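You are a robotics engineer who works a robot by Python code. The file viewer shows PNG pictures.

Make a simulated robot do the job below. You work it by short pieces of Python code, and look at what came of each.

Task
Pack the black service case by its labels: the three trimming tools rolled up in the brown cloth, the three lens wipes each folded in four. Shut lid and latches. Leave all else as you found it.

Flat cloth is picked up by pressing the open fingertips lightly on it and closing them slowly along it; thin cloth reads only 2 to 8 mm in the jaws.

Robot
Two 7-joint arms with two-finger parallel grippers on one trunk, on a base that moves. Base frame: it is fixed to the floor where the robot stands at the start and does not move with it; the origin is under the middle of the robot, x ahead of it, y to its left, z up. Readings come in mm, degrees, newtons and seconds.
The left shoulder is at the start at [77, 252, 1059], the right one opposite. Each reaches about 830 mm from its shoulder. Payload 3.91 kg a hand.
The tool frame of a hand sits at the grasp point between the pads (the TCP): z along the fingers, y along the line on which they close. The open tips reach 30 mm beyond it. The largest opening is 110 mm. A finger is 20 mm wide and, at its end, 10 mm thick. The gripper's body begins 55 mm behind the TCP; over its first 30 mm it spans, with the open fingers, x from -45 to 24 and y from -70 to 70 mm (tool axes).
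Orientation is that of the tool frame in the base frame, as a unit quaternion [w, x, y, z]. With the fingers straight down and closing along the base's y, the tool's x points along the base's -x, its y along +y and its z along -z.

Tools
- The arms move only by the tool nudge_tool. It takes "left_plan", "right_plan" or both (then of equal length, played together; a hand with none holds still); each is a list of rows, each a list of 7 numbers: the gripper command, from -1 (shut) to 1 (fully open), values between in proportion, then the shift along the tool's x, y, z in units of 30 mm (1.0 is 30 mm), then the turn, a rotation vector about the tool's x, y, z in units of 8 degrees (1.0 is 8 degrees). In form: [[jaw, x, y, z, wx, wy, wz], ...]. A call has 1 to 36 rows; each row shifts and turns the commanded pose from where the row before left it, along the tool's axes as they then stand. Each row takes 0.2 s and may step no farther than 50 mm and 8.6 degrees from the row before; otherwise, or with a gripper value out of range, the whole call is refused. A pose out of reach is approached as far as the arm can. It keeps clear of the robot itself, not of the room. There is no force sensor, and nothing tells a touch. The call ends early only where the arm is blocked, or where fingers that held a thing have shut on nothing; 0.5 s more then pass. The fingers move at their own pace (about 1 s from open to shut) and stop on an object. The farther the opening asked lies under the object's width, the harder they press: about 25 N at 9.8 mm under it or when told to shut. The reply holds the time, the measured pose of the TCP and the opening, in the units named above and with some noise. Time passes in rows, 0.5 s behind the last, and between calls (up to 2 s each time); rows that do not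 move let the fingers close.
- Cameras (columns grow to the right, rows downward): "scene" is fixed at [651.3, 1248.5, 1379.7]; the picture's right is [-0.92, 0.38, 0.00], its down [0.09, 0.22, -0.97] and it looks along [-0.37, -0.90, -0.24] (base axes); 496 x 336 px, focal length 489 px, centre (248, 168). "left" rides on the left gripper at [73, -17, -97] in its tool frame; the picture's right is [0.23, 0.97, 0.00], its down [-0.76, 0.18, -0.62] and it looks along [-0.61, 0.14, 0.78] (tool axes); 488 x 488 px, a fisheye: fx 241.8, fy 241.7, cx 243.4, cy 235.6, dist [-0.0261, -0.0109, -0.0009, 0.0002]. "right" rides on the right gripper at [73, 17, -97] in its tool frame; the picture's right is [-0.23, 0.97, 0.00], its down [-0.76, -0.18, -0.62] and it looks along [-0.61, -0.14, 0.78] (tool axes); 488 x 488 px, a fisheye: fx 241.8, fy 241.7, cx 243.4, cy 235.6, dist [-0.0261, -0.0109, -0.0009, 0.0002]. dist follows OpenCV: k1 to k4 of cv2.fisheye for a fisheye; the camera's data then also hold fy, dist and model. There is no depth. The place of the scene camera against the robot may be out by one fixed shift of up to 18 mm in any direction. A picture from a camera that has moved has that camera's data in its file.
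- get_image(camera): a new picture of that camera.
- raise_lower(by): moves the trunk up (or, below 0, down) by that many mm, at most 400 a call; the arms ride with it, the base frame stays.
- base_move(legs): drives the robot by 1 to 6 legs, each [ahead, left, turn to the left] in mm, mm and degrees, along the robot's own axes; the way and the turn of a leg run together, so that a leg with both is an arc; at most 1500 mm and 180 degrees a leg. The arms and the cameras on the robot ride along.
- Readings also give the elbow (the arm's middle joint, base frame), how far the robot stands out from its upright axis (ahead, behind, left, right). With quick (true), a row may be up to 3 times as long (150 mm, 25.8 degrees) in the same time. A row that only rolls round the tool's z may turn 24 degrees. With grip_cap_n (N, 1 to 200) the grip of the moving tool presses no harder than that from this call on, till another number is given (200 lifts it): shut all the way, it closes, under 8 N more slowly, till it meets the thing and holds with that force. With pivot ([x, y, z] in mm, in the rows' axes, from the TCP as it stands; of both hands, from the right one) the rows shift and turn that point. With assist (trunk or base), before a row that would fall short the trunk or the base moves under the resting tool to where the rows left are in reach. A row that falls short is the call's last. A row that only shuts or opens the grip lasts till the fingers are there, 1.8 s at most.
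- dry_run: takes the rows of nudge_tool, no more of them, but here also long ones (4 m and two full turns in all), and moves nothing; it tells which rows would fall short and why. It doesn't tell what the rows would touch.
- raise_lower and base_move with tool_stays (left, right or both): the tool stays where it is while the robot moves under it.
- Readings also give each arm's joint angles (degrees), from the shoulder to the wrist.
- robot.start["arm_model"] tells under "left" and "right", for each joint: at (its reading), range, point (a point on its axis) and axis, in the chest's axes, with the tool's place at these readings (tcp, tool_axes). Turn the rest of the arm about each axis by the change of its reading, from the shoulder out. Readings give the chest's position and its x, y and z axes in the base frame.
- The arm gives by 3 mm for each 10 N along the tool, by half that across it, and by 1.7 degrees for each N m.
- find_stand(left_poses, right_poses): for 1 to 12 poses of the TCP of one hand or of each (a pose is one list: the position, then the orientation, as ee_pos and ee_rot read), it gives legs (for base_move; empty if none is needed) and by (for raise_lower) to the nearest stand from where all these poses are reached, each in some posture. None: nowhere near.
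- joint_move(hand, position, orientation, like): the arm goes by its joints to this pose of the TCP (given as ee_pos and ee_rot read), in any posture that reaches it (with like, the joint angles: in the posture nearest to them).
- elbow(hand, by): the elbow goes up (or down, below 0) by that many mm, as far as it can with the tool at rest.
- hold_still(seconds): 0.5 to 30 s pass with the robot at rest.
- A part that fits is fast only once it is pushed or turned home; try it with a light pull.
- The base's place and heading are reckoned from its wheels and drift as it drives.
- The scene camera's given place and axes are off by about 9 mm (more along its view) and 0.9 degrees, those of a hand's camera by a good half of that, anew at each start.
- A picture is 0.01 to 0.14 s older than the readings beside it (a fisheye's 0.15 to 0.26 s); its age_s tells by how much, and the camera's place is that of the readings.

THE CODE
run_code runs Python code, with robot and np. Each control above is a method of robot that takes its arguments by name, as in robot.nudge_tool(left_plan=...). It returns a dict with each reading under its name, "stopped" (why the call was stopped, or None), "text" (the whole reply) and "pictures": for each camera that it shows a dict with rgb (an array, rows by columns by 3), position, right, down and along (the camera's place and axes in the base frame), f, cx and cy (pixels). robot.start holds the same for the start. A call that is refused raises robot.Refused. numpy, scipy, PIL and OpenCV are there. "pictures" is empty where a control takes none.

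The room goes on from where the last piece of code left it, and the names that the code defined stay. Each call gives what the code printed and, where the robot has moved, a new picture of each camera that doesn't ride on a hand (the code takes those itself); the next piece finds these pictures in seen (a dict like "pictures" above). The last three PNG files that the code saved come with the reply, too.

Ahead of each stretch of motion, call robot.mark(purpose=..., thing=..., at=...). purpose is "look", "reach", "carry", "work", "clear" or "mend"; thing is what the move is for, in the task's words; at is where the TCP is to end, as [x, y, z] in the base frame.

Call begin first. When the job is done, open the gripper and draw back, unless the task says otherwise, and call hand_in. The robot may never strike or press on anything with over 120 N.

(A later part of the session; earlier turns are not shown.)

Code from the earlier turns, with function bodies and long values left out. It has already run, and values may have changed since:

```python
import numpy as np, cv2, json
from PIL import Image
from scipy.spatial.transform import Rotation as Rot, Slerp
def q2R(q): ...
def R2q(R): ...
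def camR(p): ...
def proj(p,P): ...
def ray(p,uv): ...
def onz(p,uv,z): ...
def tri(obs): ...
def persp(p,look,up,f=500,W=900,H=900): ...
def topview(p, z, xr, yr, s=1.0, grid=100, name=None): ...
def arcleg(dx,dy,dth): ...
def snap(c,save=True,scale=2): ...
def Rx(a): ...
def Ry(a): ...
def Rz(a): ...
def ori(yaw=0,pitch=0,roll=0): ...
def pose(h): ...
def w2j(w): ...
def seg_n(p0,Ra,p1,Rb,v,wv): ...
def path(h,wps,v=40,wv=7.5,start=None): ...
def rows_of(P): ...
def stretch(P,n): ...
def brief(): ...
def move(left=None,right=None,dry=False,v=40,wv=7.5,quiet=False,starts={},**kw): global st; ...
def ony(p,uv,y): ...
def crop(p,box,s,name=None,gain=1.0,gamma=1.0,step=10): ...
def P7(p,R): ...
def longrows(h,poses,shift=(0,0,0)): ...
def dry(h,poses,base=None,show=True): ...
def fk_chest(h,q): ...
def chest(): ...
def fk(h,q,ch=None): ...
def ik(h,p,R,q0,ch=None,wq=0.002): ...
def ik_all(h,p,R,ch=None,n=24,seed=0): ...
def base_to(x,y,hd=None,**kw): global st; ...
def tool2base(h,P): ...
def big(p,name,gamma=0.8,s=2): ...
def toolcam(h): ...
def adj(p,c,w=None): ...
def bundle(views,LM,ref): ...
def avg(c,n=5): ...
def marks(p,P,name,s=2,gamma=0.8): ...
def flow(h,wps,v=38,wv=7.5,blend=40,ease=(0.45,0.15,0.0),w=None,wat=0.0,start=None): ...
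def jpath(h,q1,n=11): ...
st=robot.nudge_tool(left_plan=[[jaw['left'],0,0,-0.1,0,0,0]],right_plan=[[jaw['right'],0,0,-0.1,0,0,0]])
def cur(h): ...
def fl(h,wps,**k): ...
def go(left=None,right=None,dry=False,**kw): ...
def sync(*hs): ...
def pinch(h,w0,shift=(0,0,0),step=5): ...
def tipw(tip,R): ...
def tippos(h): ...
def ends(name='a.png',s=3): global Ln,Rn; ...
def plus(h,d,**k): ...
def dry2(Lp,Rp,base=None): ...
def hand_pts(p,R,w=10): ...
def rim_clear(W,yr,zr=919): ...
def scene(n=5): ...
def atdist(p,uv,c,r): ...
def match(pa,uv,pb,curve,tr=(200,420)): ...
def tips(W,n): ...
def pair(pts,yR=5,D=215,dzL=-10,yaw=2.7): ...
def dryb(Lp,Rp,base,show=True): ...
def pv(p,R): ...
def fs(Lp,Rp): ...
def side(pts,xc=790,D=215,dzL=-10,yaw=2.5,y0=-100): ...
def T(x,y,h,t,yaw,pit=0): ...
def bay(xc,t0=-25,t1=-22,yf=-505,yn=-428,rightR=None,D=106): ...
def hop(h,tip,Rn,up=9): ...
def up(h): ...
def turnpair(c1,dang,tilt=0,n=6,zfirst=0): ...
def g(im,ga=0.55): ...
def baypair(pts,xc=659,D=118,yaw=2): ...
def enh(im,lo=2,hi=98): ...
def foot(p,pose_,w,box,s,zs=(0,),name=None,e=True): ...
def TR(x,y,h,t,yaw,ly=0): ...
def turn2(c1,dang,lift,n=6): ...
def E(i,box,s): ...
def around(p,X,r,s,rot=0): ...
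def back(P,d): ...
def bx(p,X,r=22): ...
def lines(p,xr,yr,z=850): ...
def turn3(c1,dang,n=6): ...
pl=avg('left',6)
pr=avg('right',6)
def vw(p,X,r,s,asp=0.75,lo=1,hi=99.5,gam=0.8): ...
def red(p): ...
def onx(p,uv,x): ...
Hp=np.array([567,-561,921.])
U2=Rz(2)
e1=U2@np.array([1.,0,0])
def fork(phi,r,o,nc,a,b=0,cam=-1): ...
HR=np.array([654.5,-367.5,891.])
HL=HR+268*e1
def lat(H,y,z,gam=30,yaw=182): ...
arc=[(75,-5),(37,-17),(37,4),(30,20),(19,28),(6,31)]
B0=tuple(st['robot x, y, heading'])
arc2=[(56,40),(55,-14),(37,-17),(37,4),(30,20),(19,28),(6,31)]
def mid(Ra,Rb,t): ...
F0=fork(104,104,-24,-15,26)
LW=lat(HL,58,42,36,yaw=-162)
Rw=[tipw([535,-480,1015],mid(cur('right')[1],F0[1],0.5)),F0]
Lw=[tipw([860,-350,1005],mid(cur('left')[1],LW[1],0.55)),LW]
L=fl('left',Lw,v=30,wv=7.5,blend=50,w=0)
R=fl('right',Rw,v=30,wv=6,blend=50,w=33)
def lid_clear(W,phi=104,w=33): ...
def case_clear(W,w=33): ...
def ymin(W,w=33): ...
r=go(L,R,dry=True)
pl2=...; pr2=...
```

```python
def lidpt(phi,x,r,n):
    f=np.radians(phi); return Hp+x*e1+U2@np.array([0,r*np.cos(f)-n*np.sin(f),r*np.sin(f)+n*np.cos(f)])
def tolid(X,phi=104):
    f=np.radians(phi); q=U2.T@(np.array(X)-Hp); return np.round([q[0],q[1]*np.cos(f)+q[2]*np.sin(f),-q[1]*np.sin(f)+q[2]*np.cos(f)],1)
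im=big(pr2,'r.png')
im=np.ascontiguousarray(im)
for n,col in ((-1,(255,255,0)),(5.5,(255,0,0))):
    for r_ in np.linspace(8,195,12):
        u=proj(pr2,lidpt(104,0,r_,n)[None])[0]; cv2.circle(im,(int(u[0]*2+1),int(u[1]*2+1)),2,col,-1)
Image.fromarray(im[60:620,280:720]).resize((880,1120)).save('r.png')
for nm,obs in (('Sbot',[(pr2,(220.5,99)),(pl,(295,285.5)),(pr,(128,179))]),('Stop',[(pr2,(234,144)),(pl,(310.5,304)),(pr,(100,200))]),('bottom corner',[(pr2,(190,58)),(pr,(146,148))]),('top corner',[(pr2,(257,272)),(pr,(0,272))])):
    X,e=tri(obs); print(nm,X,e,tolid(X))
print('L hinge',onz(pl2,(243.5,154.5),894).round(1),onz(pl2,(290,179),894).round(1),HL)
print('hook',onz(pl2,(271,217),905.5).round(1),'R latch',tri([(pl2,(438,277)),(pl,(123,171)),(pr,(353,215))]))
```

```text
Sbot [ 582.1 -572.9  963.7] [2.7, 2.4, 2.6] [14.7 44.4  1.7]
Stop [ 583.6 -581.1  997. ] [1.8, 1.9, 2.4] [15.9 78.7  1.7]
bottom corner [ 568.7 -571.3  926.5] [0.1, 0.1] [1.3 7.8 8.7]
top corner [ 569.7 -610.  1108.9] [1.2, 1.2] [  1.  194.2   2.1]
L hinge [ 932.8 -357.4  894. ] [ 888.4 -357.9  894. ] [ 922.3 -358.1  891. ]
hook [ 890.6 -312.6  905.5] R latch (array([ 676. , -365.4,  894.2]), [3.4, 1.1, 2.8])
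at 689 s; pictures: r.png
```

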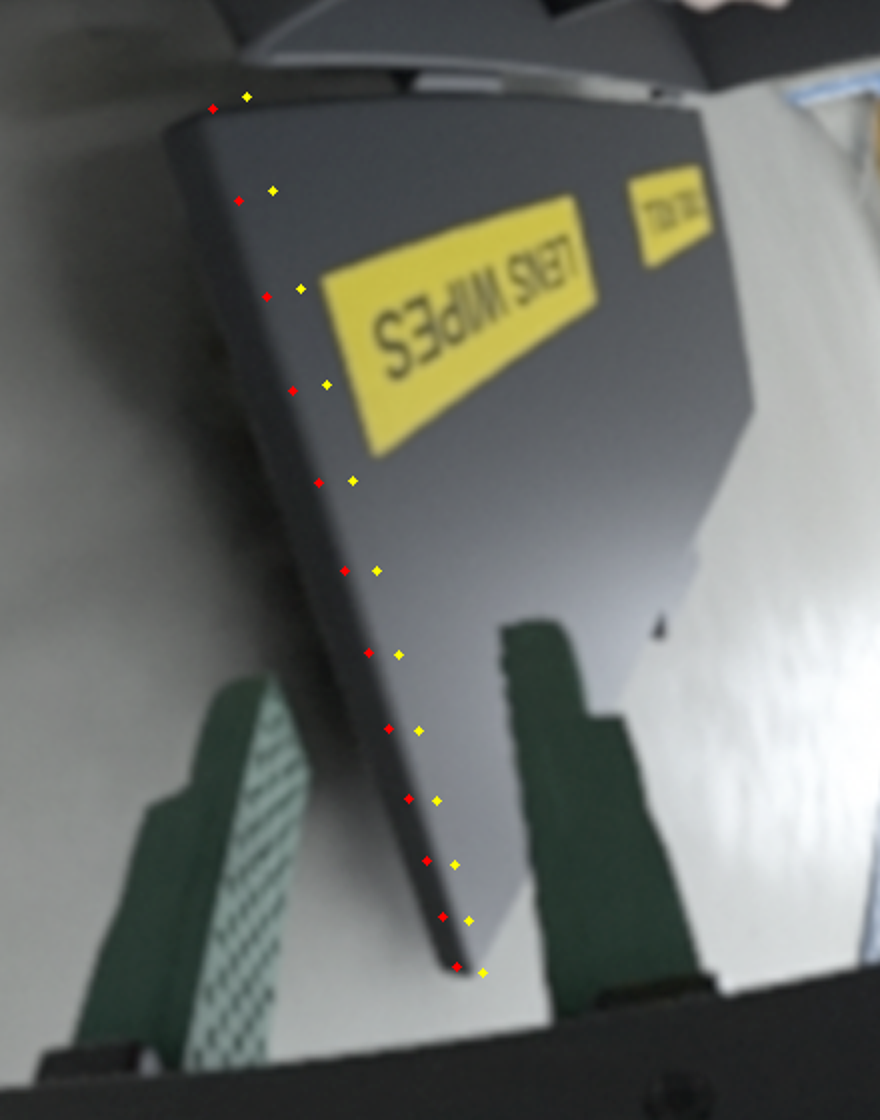

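```python
F1=fork(104,102,19,9.5,26)
R=fl('right',[fork(104,103,-4,0,26),F1],v=11,blend=8,w=33)
r=go(None,R,dry=True); print(ymin(R))
if 'every row' in r['text']:
    robot.mark(purpose='reach',thing='lid',at=list(F1[0].round()))
    go(None,R)
    pr2=avg('right',5); big(pr2,'r.png')
```

```text
7 rows; every row is in reach
[-605. -611. -616. -619. -621. -621. -621.]
right 7 rows; err [0.4 0.3 0.2] ang 0.4
left [ 910.1 -273.7  944. ] z [0.25, -0.77, -0.59] y [-0.95, -0.31, 0.0] w 0.0 J [148.2, 48.6, -118.1, 143.9, 43.6, -93.6, -64.1] elb [1154.9, -101.0, 1151.0]
right [ 560.2 -582.1 1021.1] z [0.92, -0.39, -0.11] y [0.4, 0.89, 0.22] w 33.4 J [111.1, 15.2, -51.2, 32.5, 130.8, -58.1, -63.1] elb [353.8, -202.9, 1013.0]
t 690.5 stopped None chest [670.9, 138.7, 1069.7] {"right joints allow a turn about the tool's z of": [240.0, -110.0]}
at 691 s; pictures: scene, r.png
```

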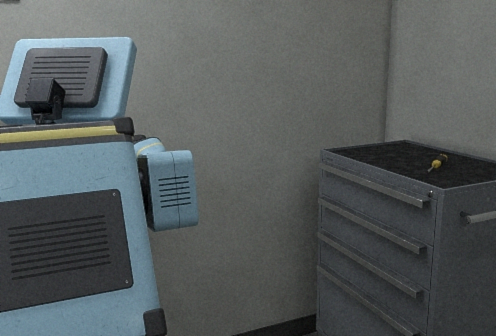

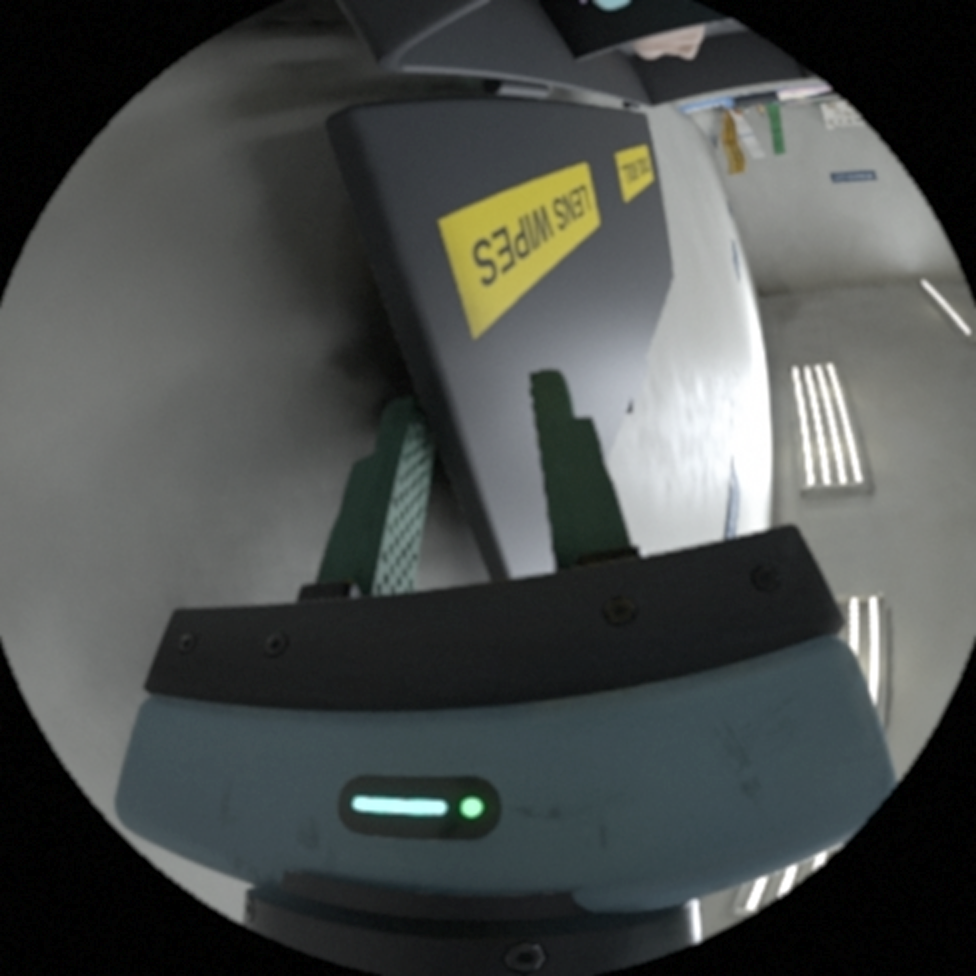

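```python
ph=[96,88,75,60,45,30,18,10,5.3]
def sw(phi):
    a=np.interp(phi,[5,30,60,88,104],[-12,-6,4,19,26]); r_=np.interp(phi,[5,30,88,104],[165,158,112,102]); b=np.interp(phi,[5,40,96],[18,15,0])
    return fork(phi,r_,19,6+9.5*np.tan(np.radians(a)),a,b)
R=fl('right',[sw(p_) for p_ in ph],v=15,wv=4.6,blend=15,ease=(0.6,0.35,0.15,0.0))
for i,q in enumerate(R): q['w']=float(np.interp(i,[0,3,6,10],[33,27,22,19]))
print(ymin(R,26),case_clear(R,19),[round(hand_pts(q['p'],q['R'],19)[:,2].min()) for q in R],sep='\n')
r=go(None,R,dry=True)
if 'every row' in r['text'] and ymin(R,26).min()>-623:
    robot.mark(purpose='work',thing='lid',at=list(R[-1]['p'].round()))
    go(None,R)
    pl2=avg('left',4); pr2=avg('right',4); big(pl2,'l.png'); big(pr2,'r.png')
```

```text
[-615. -608. -600. -595. -591. -586. -580. -579. -577. -575. -571. -565.
 -558. -550. -541. -532. -522. -513. -504. -495. -487. -478. -473. -470.
 -469. -469.]
[ 64.  66.  69.  73.  78.  82.  86.  91.  95.  99. 100.  97.  93.  88.
  82.  75.  67.  58.  47.  36.  24.  12.   5.   0.   0.   0.]
[927, 930, 934, 936, 936, 937, 939, 940, 942, 944, 946, 948, 949, 950, 950, 948, 947, 944, 940, 935, 929, 917, 910, 906, 904, 904]
26 rows; every row is in reach
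right 26 rows; err [ 0.2  0.  -0.3] ang 0.2
left [ 909.9 -273.9  944. ] z [0.25, -0.77, -0.59] y [-0.95, -0.31, 0.0] w 0.0 J [148.0, 48.6, -118.2, 143.9, 43.4, -93.6, -64.0] elb [1154.0, -101.1, 1151.2]
right [ 552.3 -389.1  946.9] z [0.94, -0.25, -0.23] y [-0.2, 0.15, -0.97] w 18.1 J [81.9, 41.4, -42.7, 96.6, 113.0, -48.8, -134.6] elb [212.9, -92.1, 905.9]
t 695.8 stopped None chest [670.5, 138.4, 1071.1] {"right joints allow a turn about the tool's z of": [340.0, -40.0]}
at 696 s; pictures: scene, l.png, r.png
```

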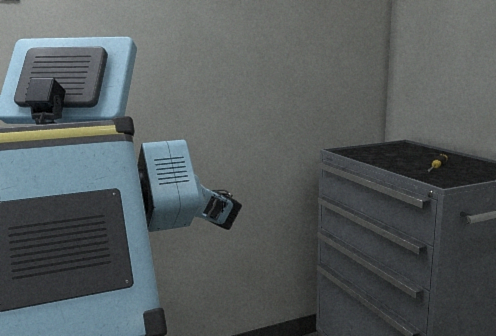

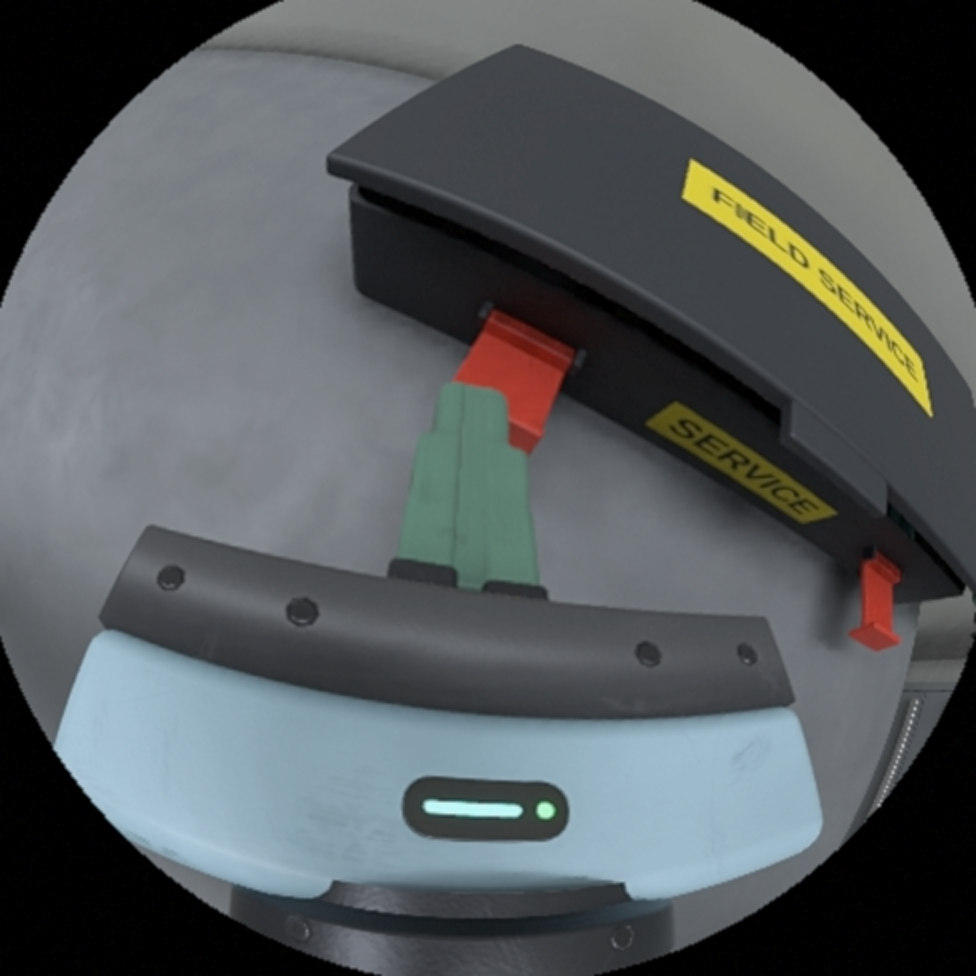

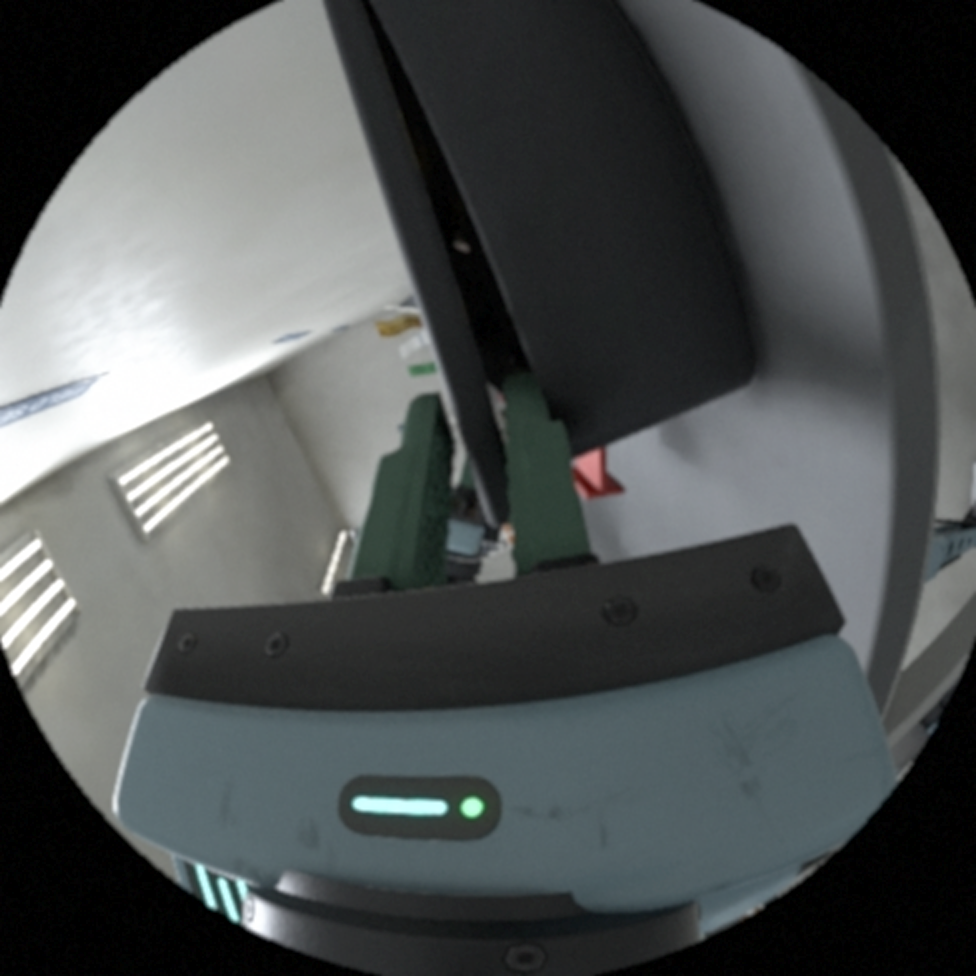

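```python
t0=cur('right')[0]+30*cur('right')[1][:,2]; R0_=cur('right')[1]
RW=lat(HR,58,42,34,yaw=182)
Ra=fl('right',[tipw(t0-14*e1+[0,0,-1.5],R0_),tipw(t0-34*e1+[0,2,-1],R0_)],v=7,blend=5,ease=(),w=19)
Rb=flow('right',[tipw(t0-46*e1+[0,45,8],mid(R0_,RW[1],0.15)),tipw([575,-305,950],mid(R0_,RW[1],0.55)),RW],v=24,wv=7.5,blend=30,w=0,wat=0.2,start=(Ra[-1]['p'],Ra[-1]['R']))
R=Ra+Rb
print(case_clear(R,19),lid_clear(R,0,19),[round(hand_pts(q['p'],q['R'],19)[:,2].min()) for q in R],sep='\n')
def latch_clear(W,H): return np.round([np.min(np.linalg.norm(np.maximum(np.abs(hand_pts(q['p'],q['R'],10)-(H+[0,25,3]))-[21,25,14],0),axis=1)) for q in W])
print(latch_clear(R,HR))
r=go(None,R,dry=True)
if 'every row' in r['text'] and latch_clear(R,HR).min()>5 and case_clear(Rb,19).min()>8:
    robot.mark(purpose='reach',thing='latches',at=list(RW[0].round()))
    go(None,R)
    pl2=avg('left',5); pr2=avg('right',5); big(pl2,'l.png'); big(pr2,'r.png')
```

```text
[ 0.  0.  2.  5. 12. 22. 31. 36. 40. 46. 53. 59. 62. 62. 62. 62. 63. 63.
 63. 63.]
[ 0.  0.  2.  9. 16. 22. 31. 32. 33. 37. 43. 48. 51. 52. 51. 52. 52. 53.
 53. 53.]
[903, 902, 902, 903, 903, 916, 924, 929, 929, 930, 931, 930, 929, 925, 922, 920, 918, 917, 916, 916]
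[65. 71. 78. 84. 91. 97. 99. 94. 86. 78. 70. 61. 51. 40. 32. 27. 21. 21.
 20. 20.]
20 rows; every row is in reach
right 20 rows; err [0.5 0.6 0.6] ang 0.3
left [ 910.  -273.7  944. ] z [0.25, -0.77, -0.59] y [-0.95, -0.31, 0.0] w 0.0 J [148.2, 48.6, -118.1, 143.9, 43.6, -93.6, -64.0] elb [1154.9, -100.8, 1151.1]
right [ 651.9 -278.5  942.1] z [0.03, -0.83, -0.56] y [-1.0, -0.03, -0.0] w 0.0 J [111.9, 16.5, -83.3, 128.4, 27.3, -110.7, -86.9] elb [351.9, -200.0, 1003.0]
t 699.9 stopped None chest [670.7, 138.4, 1070.1] {"right joints allow a turn about the tool's z of": [270.0, -130.0]}
at 700 s; pictures: scene, l.png, r.png
```

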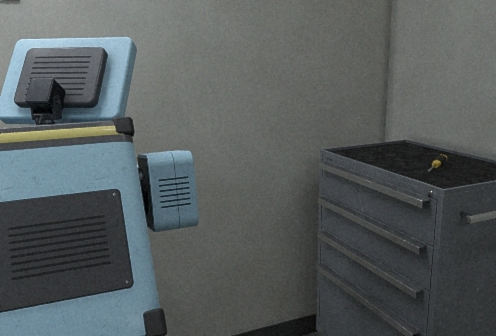

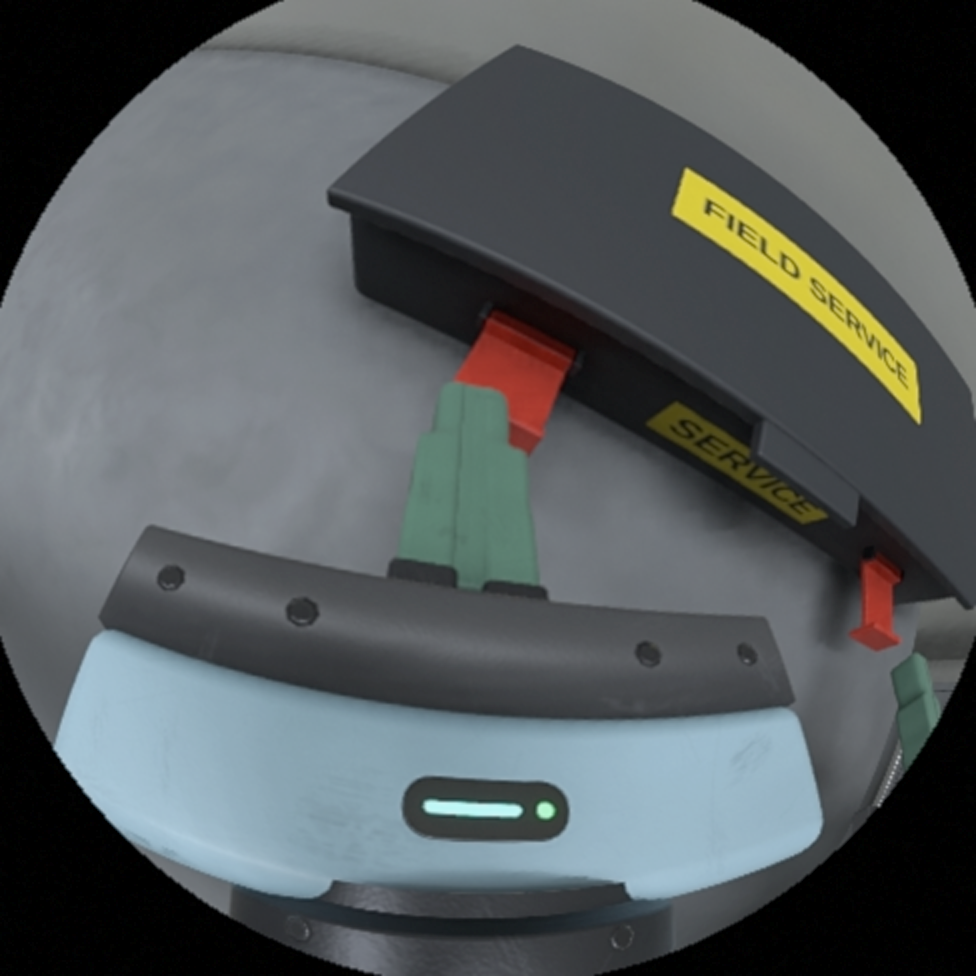

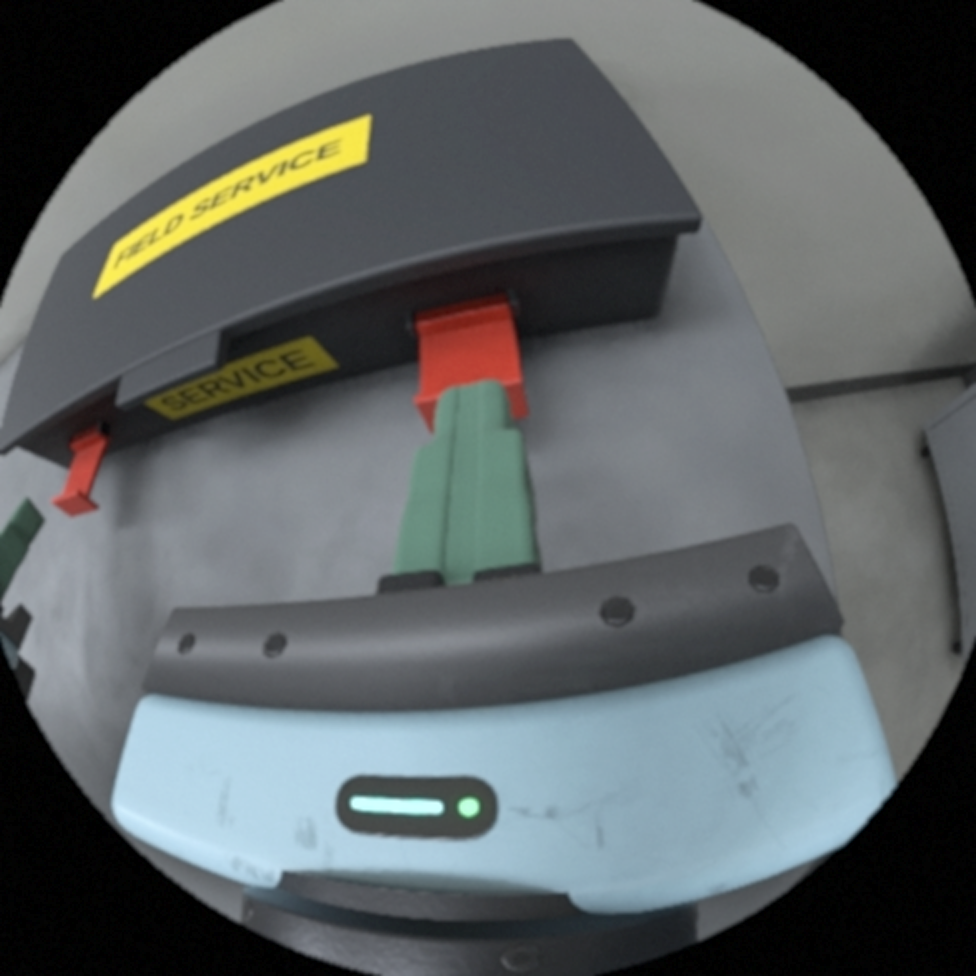

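```python
A=[enh(crop(pl2,(220,145,300,235),7,step=5),1,99.9),enh(crop(pr2,(15,200,75,267),9,step=5),1,99.9)]
B=[enh(crop(pr2,(195,135,275,225),7,step=5),1,99.9),enh(crop(pl2,(410,265,470,332),9,step=5),1,99.9)]
Image.fromarray(np.vstack([np.hstack([A[0][:600],A[1][:600]]),np.hstack([B[0][:600],B[1][:600]])])).save('a.png')
```

```text
at 700 s; pictures: a.png
```

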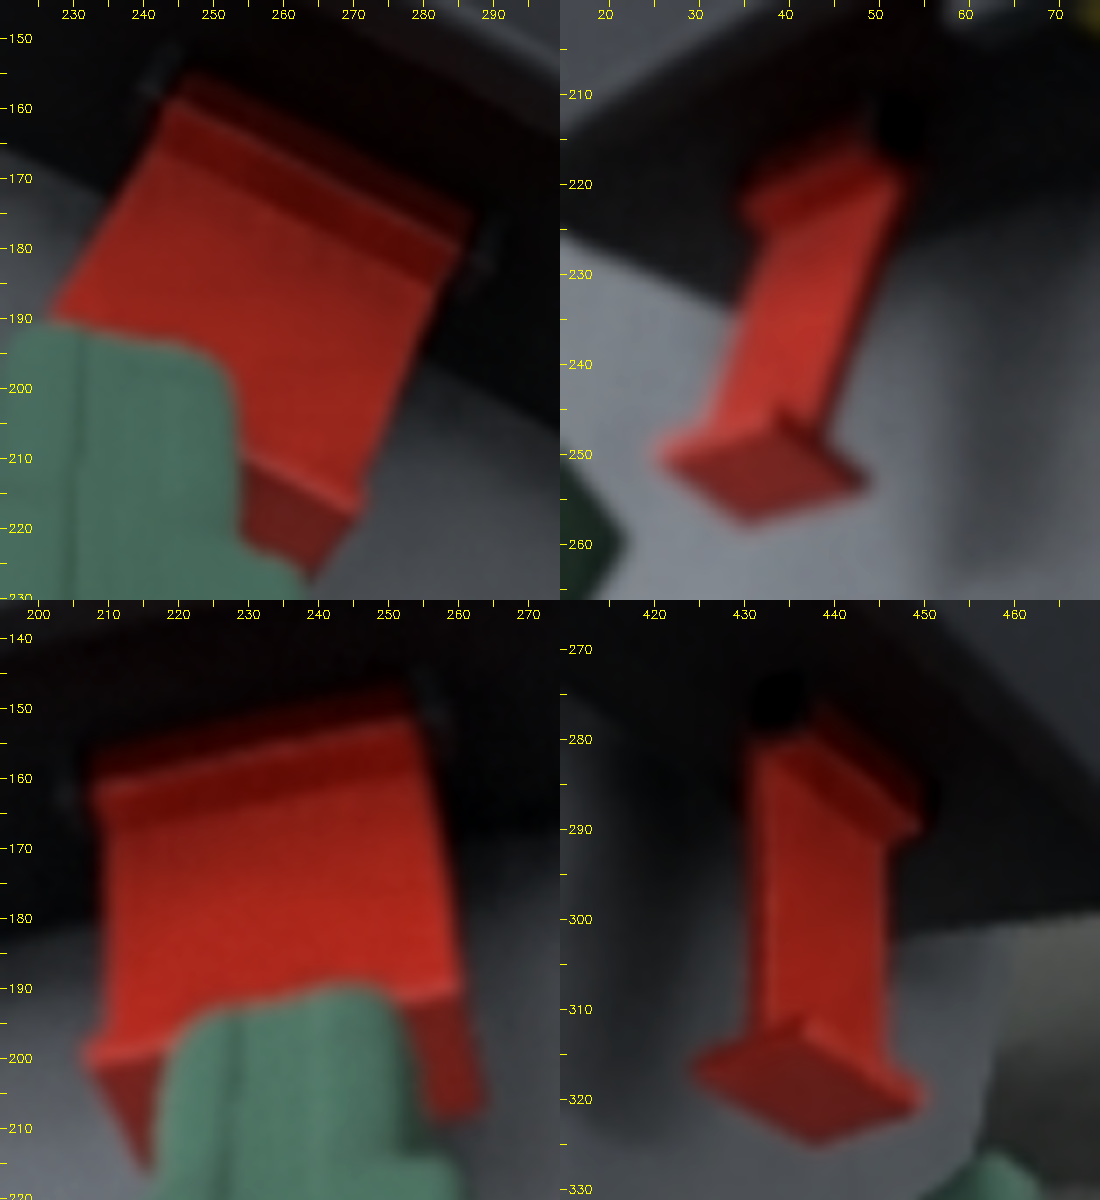

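```python
for n,a,b in [('L hook -x',(271,218),(38.5,247)),('L lip -x',(264,227.5),(49,253.5)),('L root -x',(285.5,180),(48,215)),('L root +x',(243,159),(34.5,222)),('L flap root -x',(282,186),(52.5,219)),
              ('R hook +x',(436.5,312.5),(206,200.5)),('R hook -x',(450,321),(260.5,190.5)),('R lip +x',(423.5,317),(215.5,217)),('R lip -x',(438,325.5),(264,208)),('R root -x',(450,290),(253.5,151.5)),
              ('lid corner +x',(164,96),(0,222)),('lid corner -x',(487,300),(350.5,109.5)),('tab',(377.5,226),(57,200)),('tab2',(427.5,262),(107.5,183))]:
    print(n,tri([(pl2,a),(pr2,b)]))
```

```text
L hook -x (array([ 891. , -309.9,  911.5]), [0.7, 0.7])
L lip -x (array([ 890.5, -307.4,  894. ]), [0.1, 0.1])
L root -x (array([ 892.3, -351.4,  902.9]), [2.3, 2.3])
L root +x (array([ 930.1, -349.6,  903. ]), [2.2, 2.2])
L flap root -x (array([ 891.9, -349.5,  894.6]), [1.8, 1.8])
R hook +x (array([ 679.4, -318. ,  908. ]), [2.2, 2.2])
R hook -x (array([ 639.7, -318.8,  908. ]), [1.9, 1.9])
R lip +x (array([ 678.5, -313.2,  888.1]), [1.7, 1.7])
R lip -x (array([ 639.9, -313.5,  889.3]), [1.9, 1.9])
R root -x (array([ 641.2, -359.7,  899.1]), [2.7, 2.7])
lid corner +x (array([1004.4, -351.1,  936.8]), [3.5, 3.5])
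lid corner -x (array([ 562.4, -366.2,  932.9]), [0.2, 0.2])
tab (array([ 820.5, -337.5,  937.5]), [3.0, 3.0])
tab2 (array([ 753. , -338.5,  935.8]), [0.8, 0.8])
at 700 s; pictures: none, as the robot has not moved
```

```python
HR=np.array([658,-364,893.]); HL=np.array([911,-355,895.])
arc3=[(57,-8),(50,-20),(36,-19),(37,2),(31,18),(20,27),(8,30)]
lp=np.vstack([np.c_[np.linspace(0,45,46),np.full(46,-8)],np.c_[np.full(21,45),np.linspace(-15,5,21)],np.c_[np.full(8,42),np.linspace(-15,-8,8)]])
def sim(arc,gam,dy=0,dz=0):
    th=13.; out=[]; d=np.array([-np.cos(np.radians(gam)),-np.sin(np.radians(gam))]); up=np.array([d[1],-d[0]])
    P=np.vstack([np.linspace(a,b,12) for a,b in zip([(58,40)]+arc[:-1],arc)])+[dy,dz]
    for Te in P:
        t0=th
        while th<100:
            c,s=np.cos(np.radians(th)),np.sin(np.radians(th)); Q=lp@np.array([[c,s],[-s,c]])-Te
            if not np.any((Q@d<0)&(Q@up<0)&(Q@up>-20)): break
            th+=0.5
        out.append(th)
    return np.array(out)[11::12],np.diff([13]+out).max()
for dy,dz in ((0,0),(-4,0),(4,0),(0,4),(0,-4)): print(dy,dz,sim(arc3,35,dy,dz))
L=fl('left',[lat(HL,y,z,36,yaw=-162) for y,z in arc3],v=10,blend=7); R=fl('right',[lat(HR,y,z,34,yaw=182) for y,z in arc3],v=10,blend=7)
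r=go(L,R,dry=True)
```

```text
0 0 (array([13. , 13. , 13. , 29.5, 51. , 68.5, 90.5]), np.float64(2.5))
-4 0 (array([13. , 13. , 13. , 32.5, 54. , 73.5, 98. ]), np.float64(3.0))
4 0 (array([13. , 13. , 13. , 26. , 48. , 65.5, 82. ]), np.float64(2.5))
0 4 (array([13. , 13. , 13. , 33.5, 55. , 73. , 90.5]), np.float64(2.5))
0 -4 (array([13. , 13. , 13. , 25. , 47. , 64.5, 90.5]), np.float64(3.0))
16 rows; every row is in reach
at 700 s; pictures: scene
```

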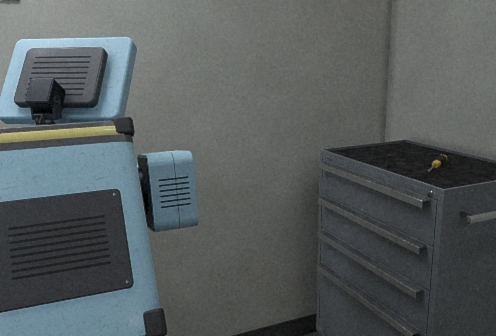

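```python
robot.mark(purpose='work',thing='latches',at=[785,-325,932])
go(L,R)
pl3=avg('left',5); pr3=avg('right',5); big(pl3,'l.png'); big(pr3,'r.png')
```

```text
left 16 rows; err [-0.5 -0.2  0.7] ang 0.6
right 16 rows; err [0.3 0.8 0.4] ang 0.3
left [ 900.9 -318.5  935.2] z [0.25, -0.76, -0.59] y [-0.95, -0.31, 0.0] w 0.0 J [145.5, 45.3, -117.8, 134.6, 42.5, -88.7, -67.2] elb [1139.9, -117.1, 1145.1]
right [ 657.  -324.8  931.9] z [0.03, -0.83, -0.56] y [-1.0, -0.03, -0.0] w 0.0 J [112.8, 17.5, -84.9, 120.0, 26.6, -101.6, -89.8] elb [346.0, -199.9, 1007.1]
t 703.4 stopped None chest [670.7, 138.9, 1070.1] {"left joints allow a turn about the tool's z of": [120.0, -290.0], "right joints allow a turn about the tool's z of": [210.0, -130.0]}
at 703 s; pictures: scene, l.png, r.png
```

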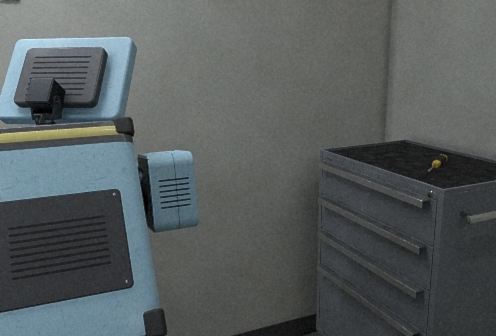

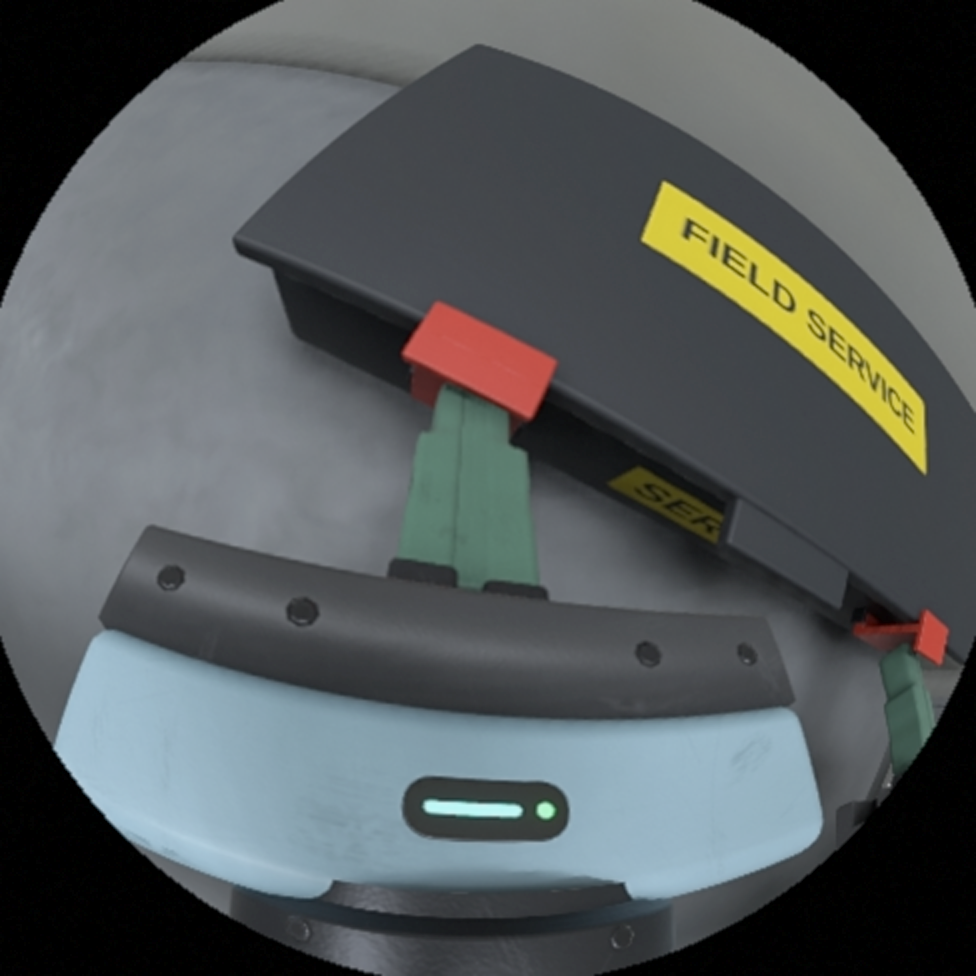

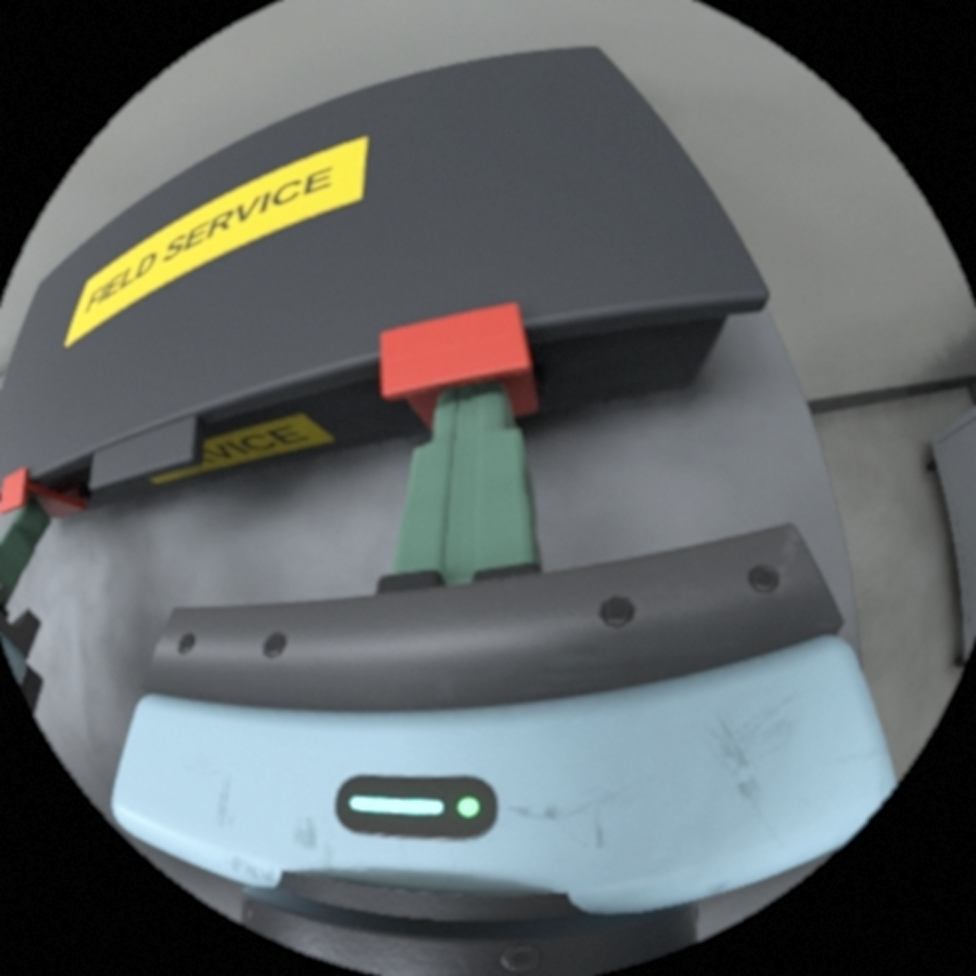

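```python
robot.mark(purpose='work',thing='latches',at=[785,-329,932])
pL=lat(HL,3.5,30,36,yaw=-162); pR=lat(HR,3.5,30,34,yaw=182)
go([dict(p=pL[0],R=pL[1],n=2),dict(n=1)],[dict(p=pR[0],R=pR[1],n=2),dict(n=1)])
pl4=avg('left',5); pr4=avg('right',5)
row=lambda a,b:np.hstack([enh(crop(a,(185,135,295,225),4),1,99.9),enh(crop(b,(180,135,290,225),4),1,99.9),enh(crop(a,(420,295,480,340),8),1,99.9)])
Image.fromarray(np.vstack([row(pl3,pr3),row(pl4,pr4)])).save('a.png')
def labelshift(a,b,ua,ub): return onz(b,ub,932)-onz(a,ua,932)
def ycent(p,box):
    x0,y0,x1,y1=box; x=p['rgb'][y0:y1,x0:x1].astype(float); m=(x[...,0]>140)&(x[...,2]<0.55*x[...,0])&(x[...,1]>0.7*x[...,0]); v,u=np.nonzero(m)
    P=np.array([onz(p,(a+x0,b+y0),932) for a,b in zip(u[::5],v[::5])]); return np.percentile(P[:,1],[3,97]).round(1)
print([ycent(p,(20,50,200,180)) for p in (pr2,pr3,pr4)],[ycent(p,(310,70,475,245)) for p in (pl3,pl4)])
```

```text
left 3 rows; err [-0.8  0.5  2.3] ang 0.5
right 3 rows; err [0.5 2.1 0.8] ang 0.3
left [ 900.8 -322.3  936.8] z [0.25, -0.76, -0.59] y [-0.95, -0.31, 0.0] w 0.0 J [145.5, 45.2, -117.7, 133.8, 42.5, -88.3, -67.6] elb [1140.1, -118.0, 1145.3]
right [ 657.3 -328.   932.3] z [0.03, -0.83, -0.56] y [-1.0, -0.03, -0.0] w 0.0 J [112.9, 17.6, -84.8, 119.3, 26.7, -101.0, -90.2] elb [346.2, -200.1, 1007.8]
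t 704.1 stopped None chest [670.7, 139.7, 1069.9] {"left joints allow a turn about the tool's z of": [120.0, -290.0], "right joints allow a turn about the tool's z of": [210.0, -130.0]}
[array([-501.6, -446.9]), array([-501.2, -447.1]), array([-503.6, -450.2])] [array([-485.2, -437.9]), array([-488.1, -440.6])]
at 704 s; pictures: scene, a.png
```

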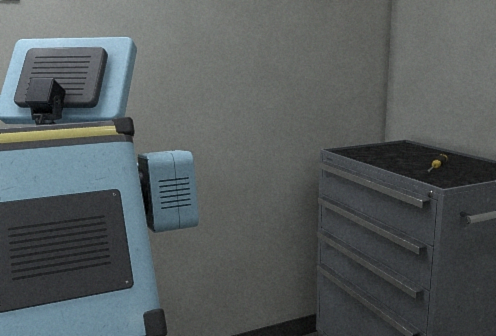

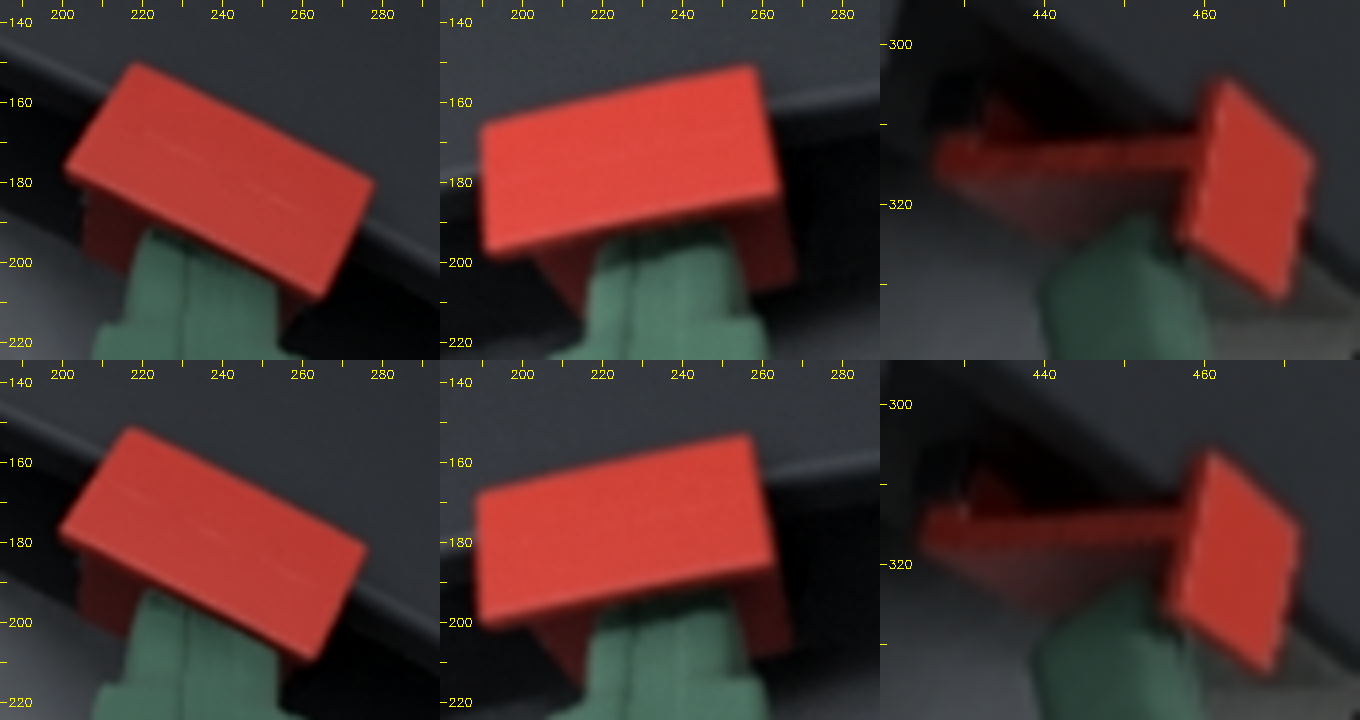

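```python
def ang(p,a,b,x):
    A_,B_=onx(p,a,x),onx(p,b,x); d=B_-A_; return A_,B_,round(float(np.degrees(np.arctan2(d[2],d[1]))),1)
print('right flap',ang(pl4,(424.5,315.7),(457,314.5),678)); print('right T',ang(pl4,(461,305.5),(457,326),678))
print('open flap',ang(pl2,(431.5,282),(431.5,311),678),'open T',ang(pl2,(436.5,311.5),(423.5,317),678))
Image.fromarray(enh(crop(pr4,(0,222,60,272),14,step=5),1,99.9)).save('a.png')
for n,a,b in [('R hook +x',(461,305.5),(188,167.5)),('R lip +x',(457,326),(189.5,201.5)),('R hook -x',(472,316),(256.5,153)),('R lip -x',(468.5,333),(263.5,185))]:
    print(n,tri([(pl4,a),(pr4,b)]))
```

```text
right flap (array([ 678. , -359.1,  887.6]), array([ 678. , -358.6,  934.8]), 89.4)
right T (array([ 678. , -367.6,  937.9]), array([ 678. , -346.8,  938.3]), 1.1)
open flap (array([ 678. , -355.4,  887.5]), array([ 678. , -318.7,  897.5]), 15.2) open T (array([ 678. , -317.8,  905.6]), array([ 678. , -311.8,  887. ]), -72.1)
R hook +x (array([ 681.1, -368.2,  940.9]), [2.1, 2.1])
R lip +x (array([ 680.4, -347.3,  940.2]), [1.3, 1.3])
R hook -x (array([ 641.7, -368.5,  940.6]), [2.3, 2.3])
R lip -x (array([ 640.6, -349.3,  939.6]), [1.5, 1.5])
at 704 s; pictures: a.png
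```

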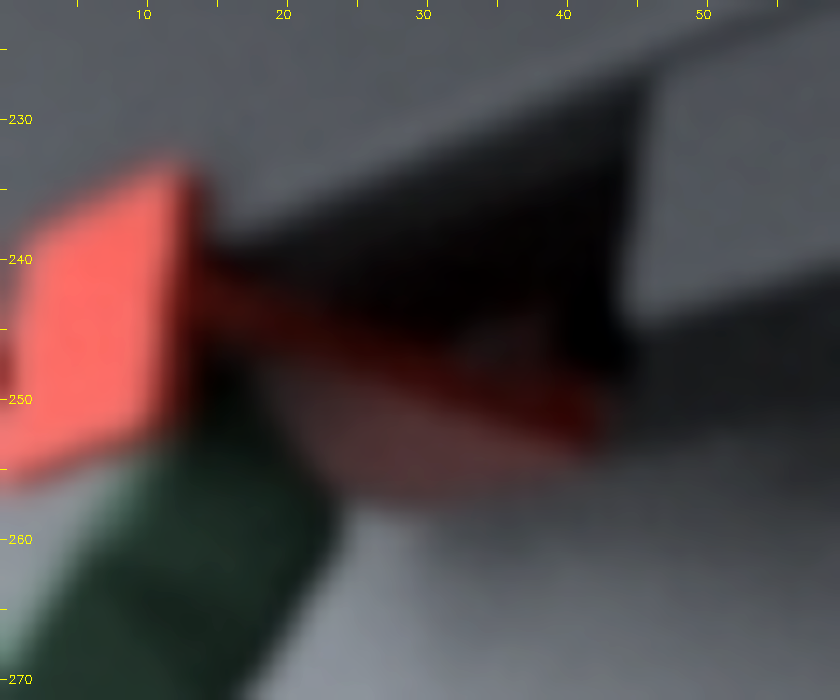

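```python
print('left flap',ang(pr4,(42,252),(13.5,242),890),'T',ang(pr4,(12.5,232.5),(10,252),890))
Lw=[lat(HL,30,28,36,yaw=-162),lat(HL,52,60,42,yaw=-162),lat(HL,70,150,58,yaw=-165)]
Rw=[lat(HR,30,28,34,yaw=182),lat(HR,52,60,42,yaw=182),lat(HR,70,150,58,yaw=182)]
L=fl('left',Lw,v=20,blend=12,w=100,wat=0.3); R=fl('right',Rw,v=20,blend=12,w=100,wat=0.3)
r=go(L,R,dry=True)
if 'every row' in r['text']:
    robot.mark(purpose='clear',thing='black service case',at=[785,-270,1065])
    go(L,R)
    pl5=avg('left',5); pr5=avg('right',5); big(pl5,'l.png'); big(pr5,'r.png')
```

```text
left flap (array([ 890. , -354.1,  898.9]), array([ 890. , -353. ,  943.1]), 88.6) T (array([ 890. , -362.2,  946.8]), array([ 890. , -341.6,  946.1]), -1.9)
11 rows; every row is in reach
left 11 rows; err [-1.  -2.3  1.4] ang 0.7
right 11 rows; err [ 0.1 -0.4  0.6] ang 0.3
left [ 901.2 -263.8 1066.5] z [0.14, -0.51, -0.85] y [-0.96, -0.27, 0.0] w 100.2 J [156.1, 51.8, -93.7, 127.4, 88.5, -95.5, -91.0] elb [1165.0, -71.0, 1184.3]
right [ 654.8 -270.1 1063.7] z [0.02, -0.53, -0.85] y [-1.0, -0.04, -0.0] w 100.5 J [140.6, 17.2, -78.1, 112.0, 80.4, -100.6, -89.2] elb [348.0, -185.9, 1166.1]
t 706.8 stopped None chest [670.7, 138.5, 1069.7] {"left joints allow a turn about the tool's z of": [80.0, -260.0], "right joints allow a turn about the tool's z of": [260.0, -80.0]}
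at 707 s; pictures: scene, l.png, r.png
```

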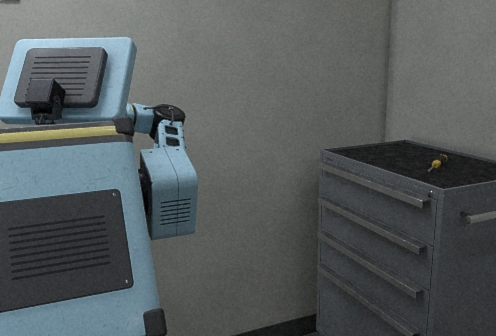

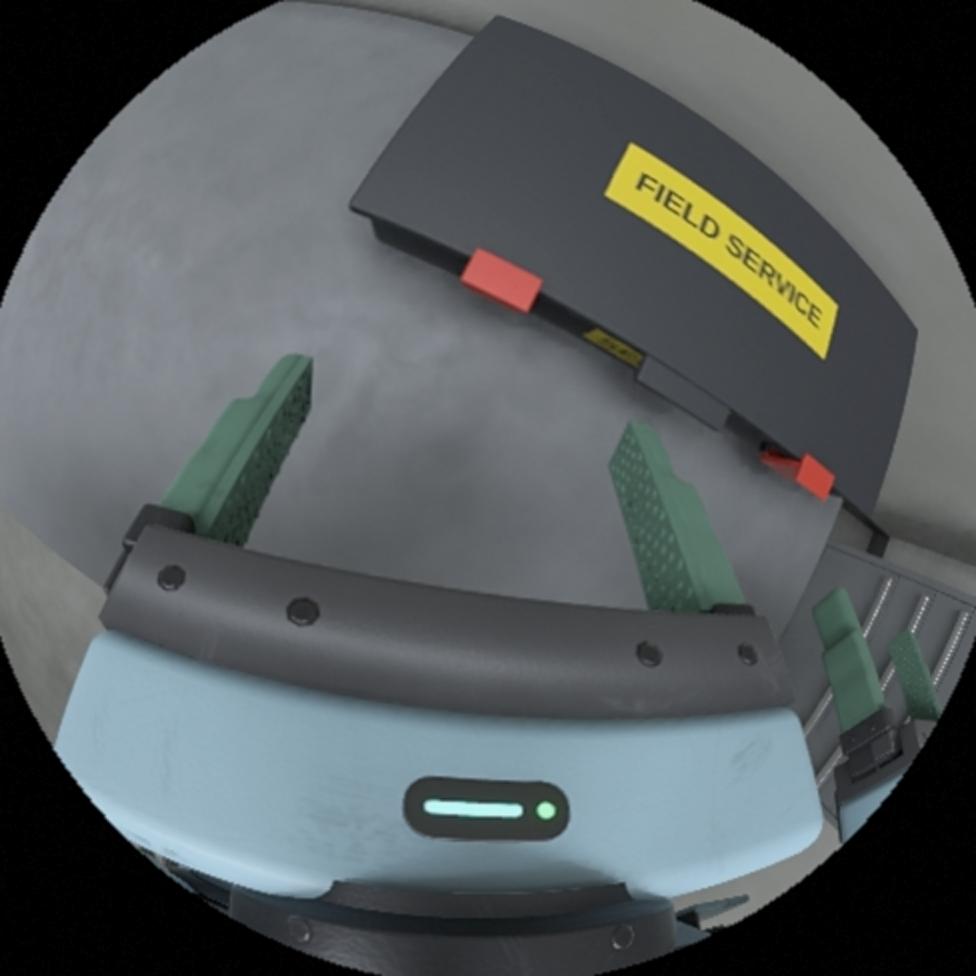

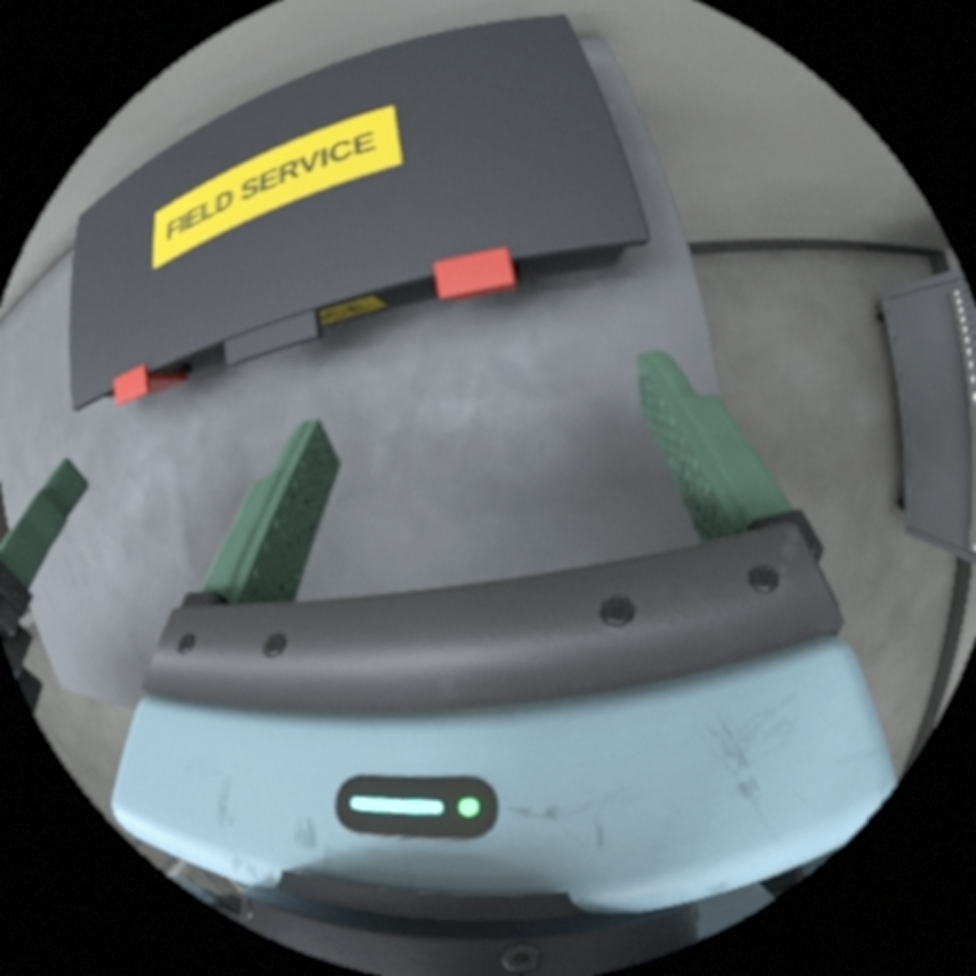

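```python
pl6=avg('left',8); pr6=avg('right',8)
a=topview(pl6,937,(860,960),(-385,-325),6,10); b=topview(pr6,935,(610,710),(-395,-335),6,10)
c=vw(pl6,[660,-358,915],50,6,0.6); d=vw(pr6,[910,-350,915],50,6,0.6)
Image.fromarray(np.vstack([np.hstack([g(a),g(b)]),np.hstack([c[:360,:600],d[:360,:600]])])).save('a.png')
```

```text
at 707 s; pictures: a.png
```

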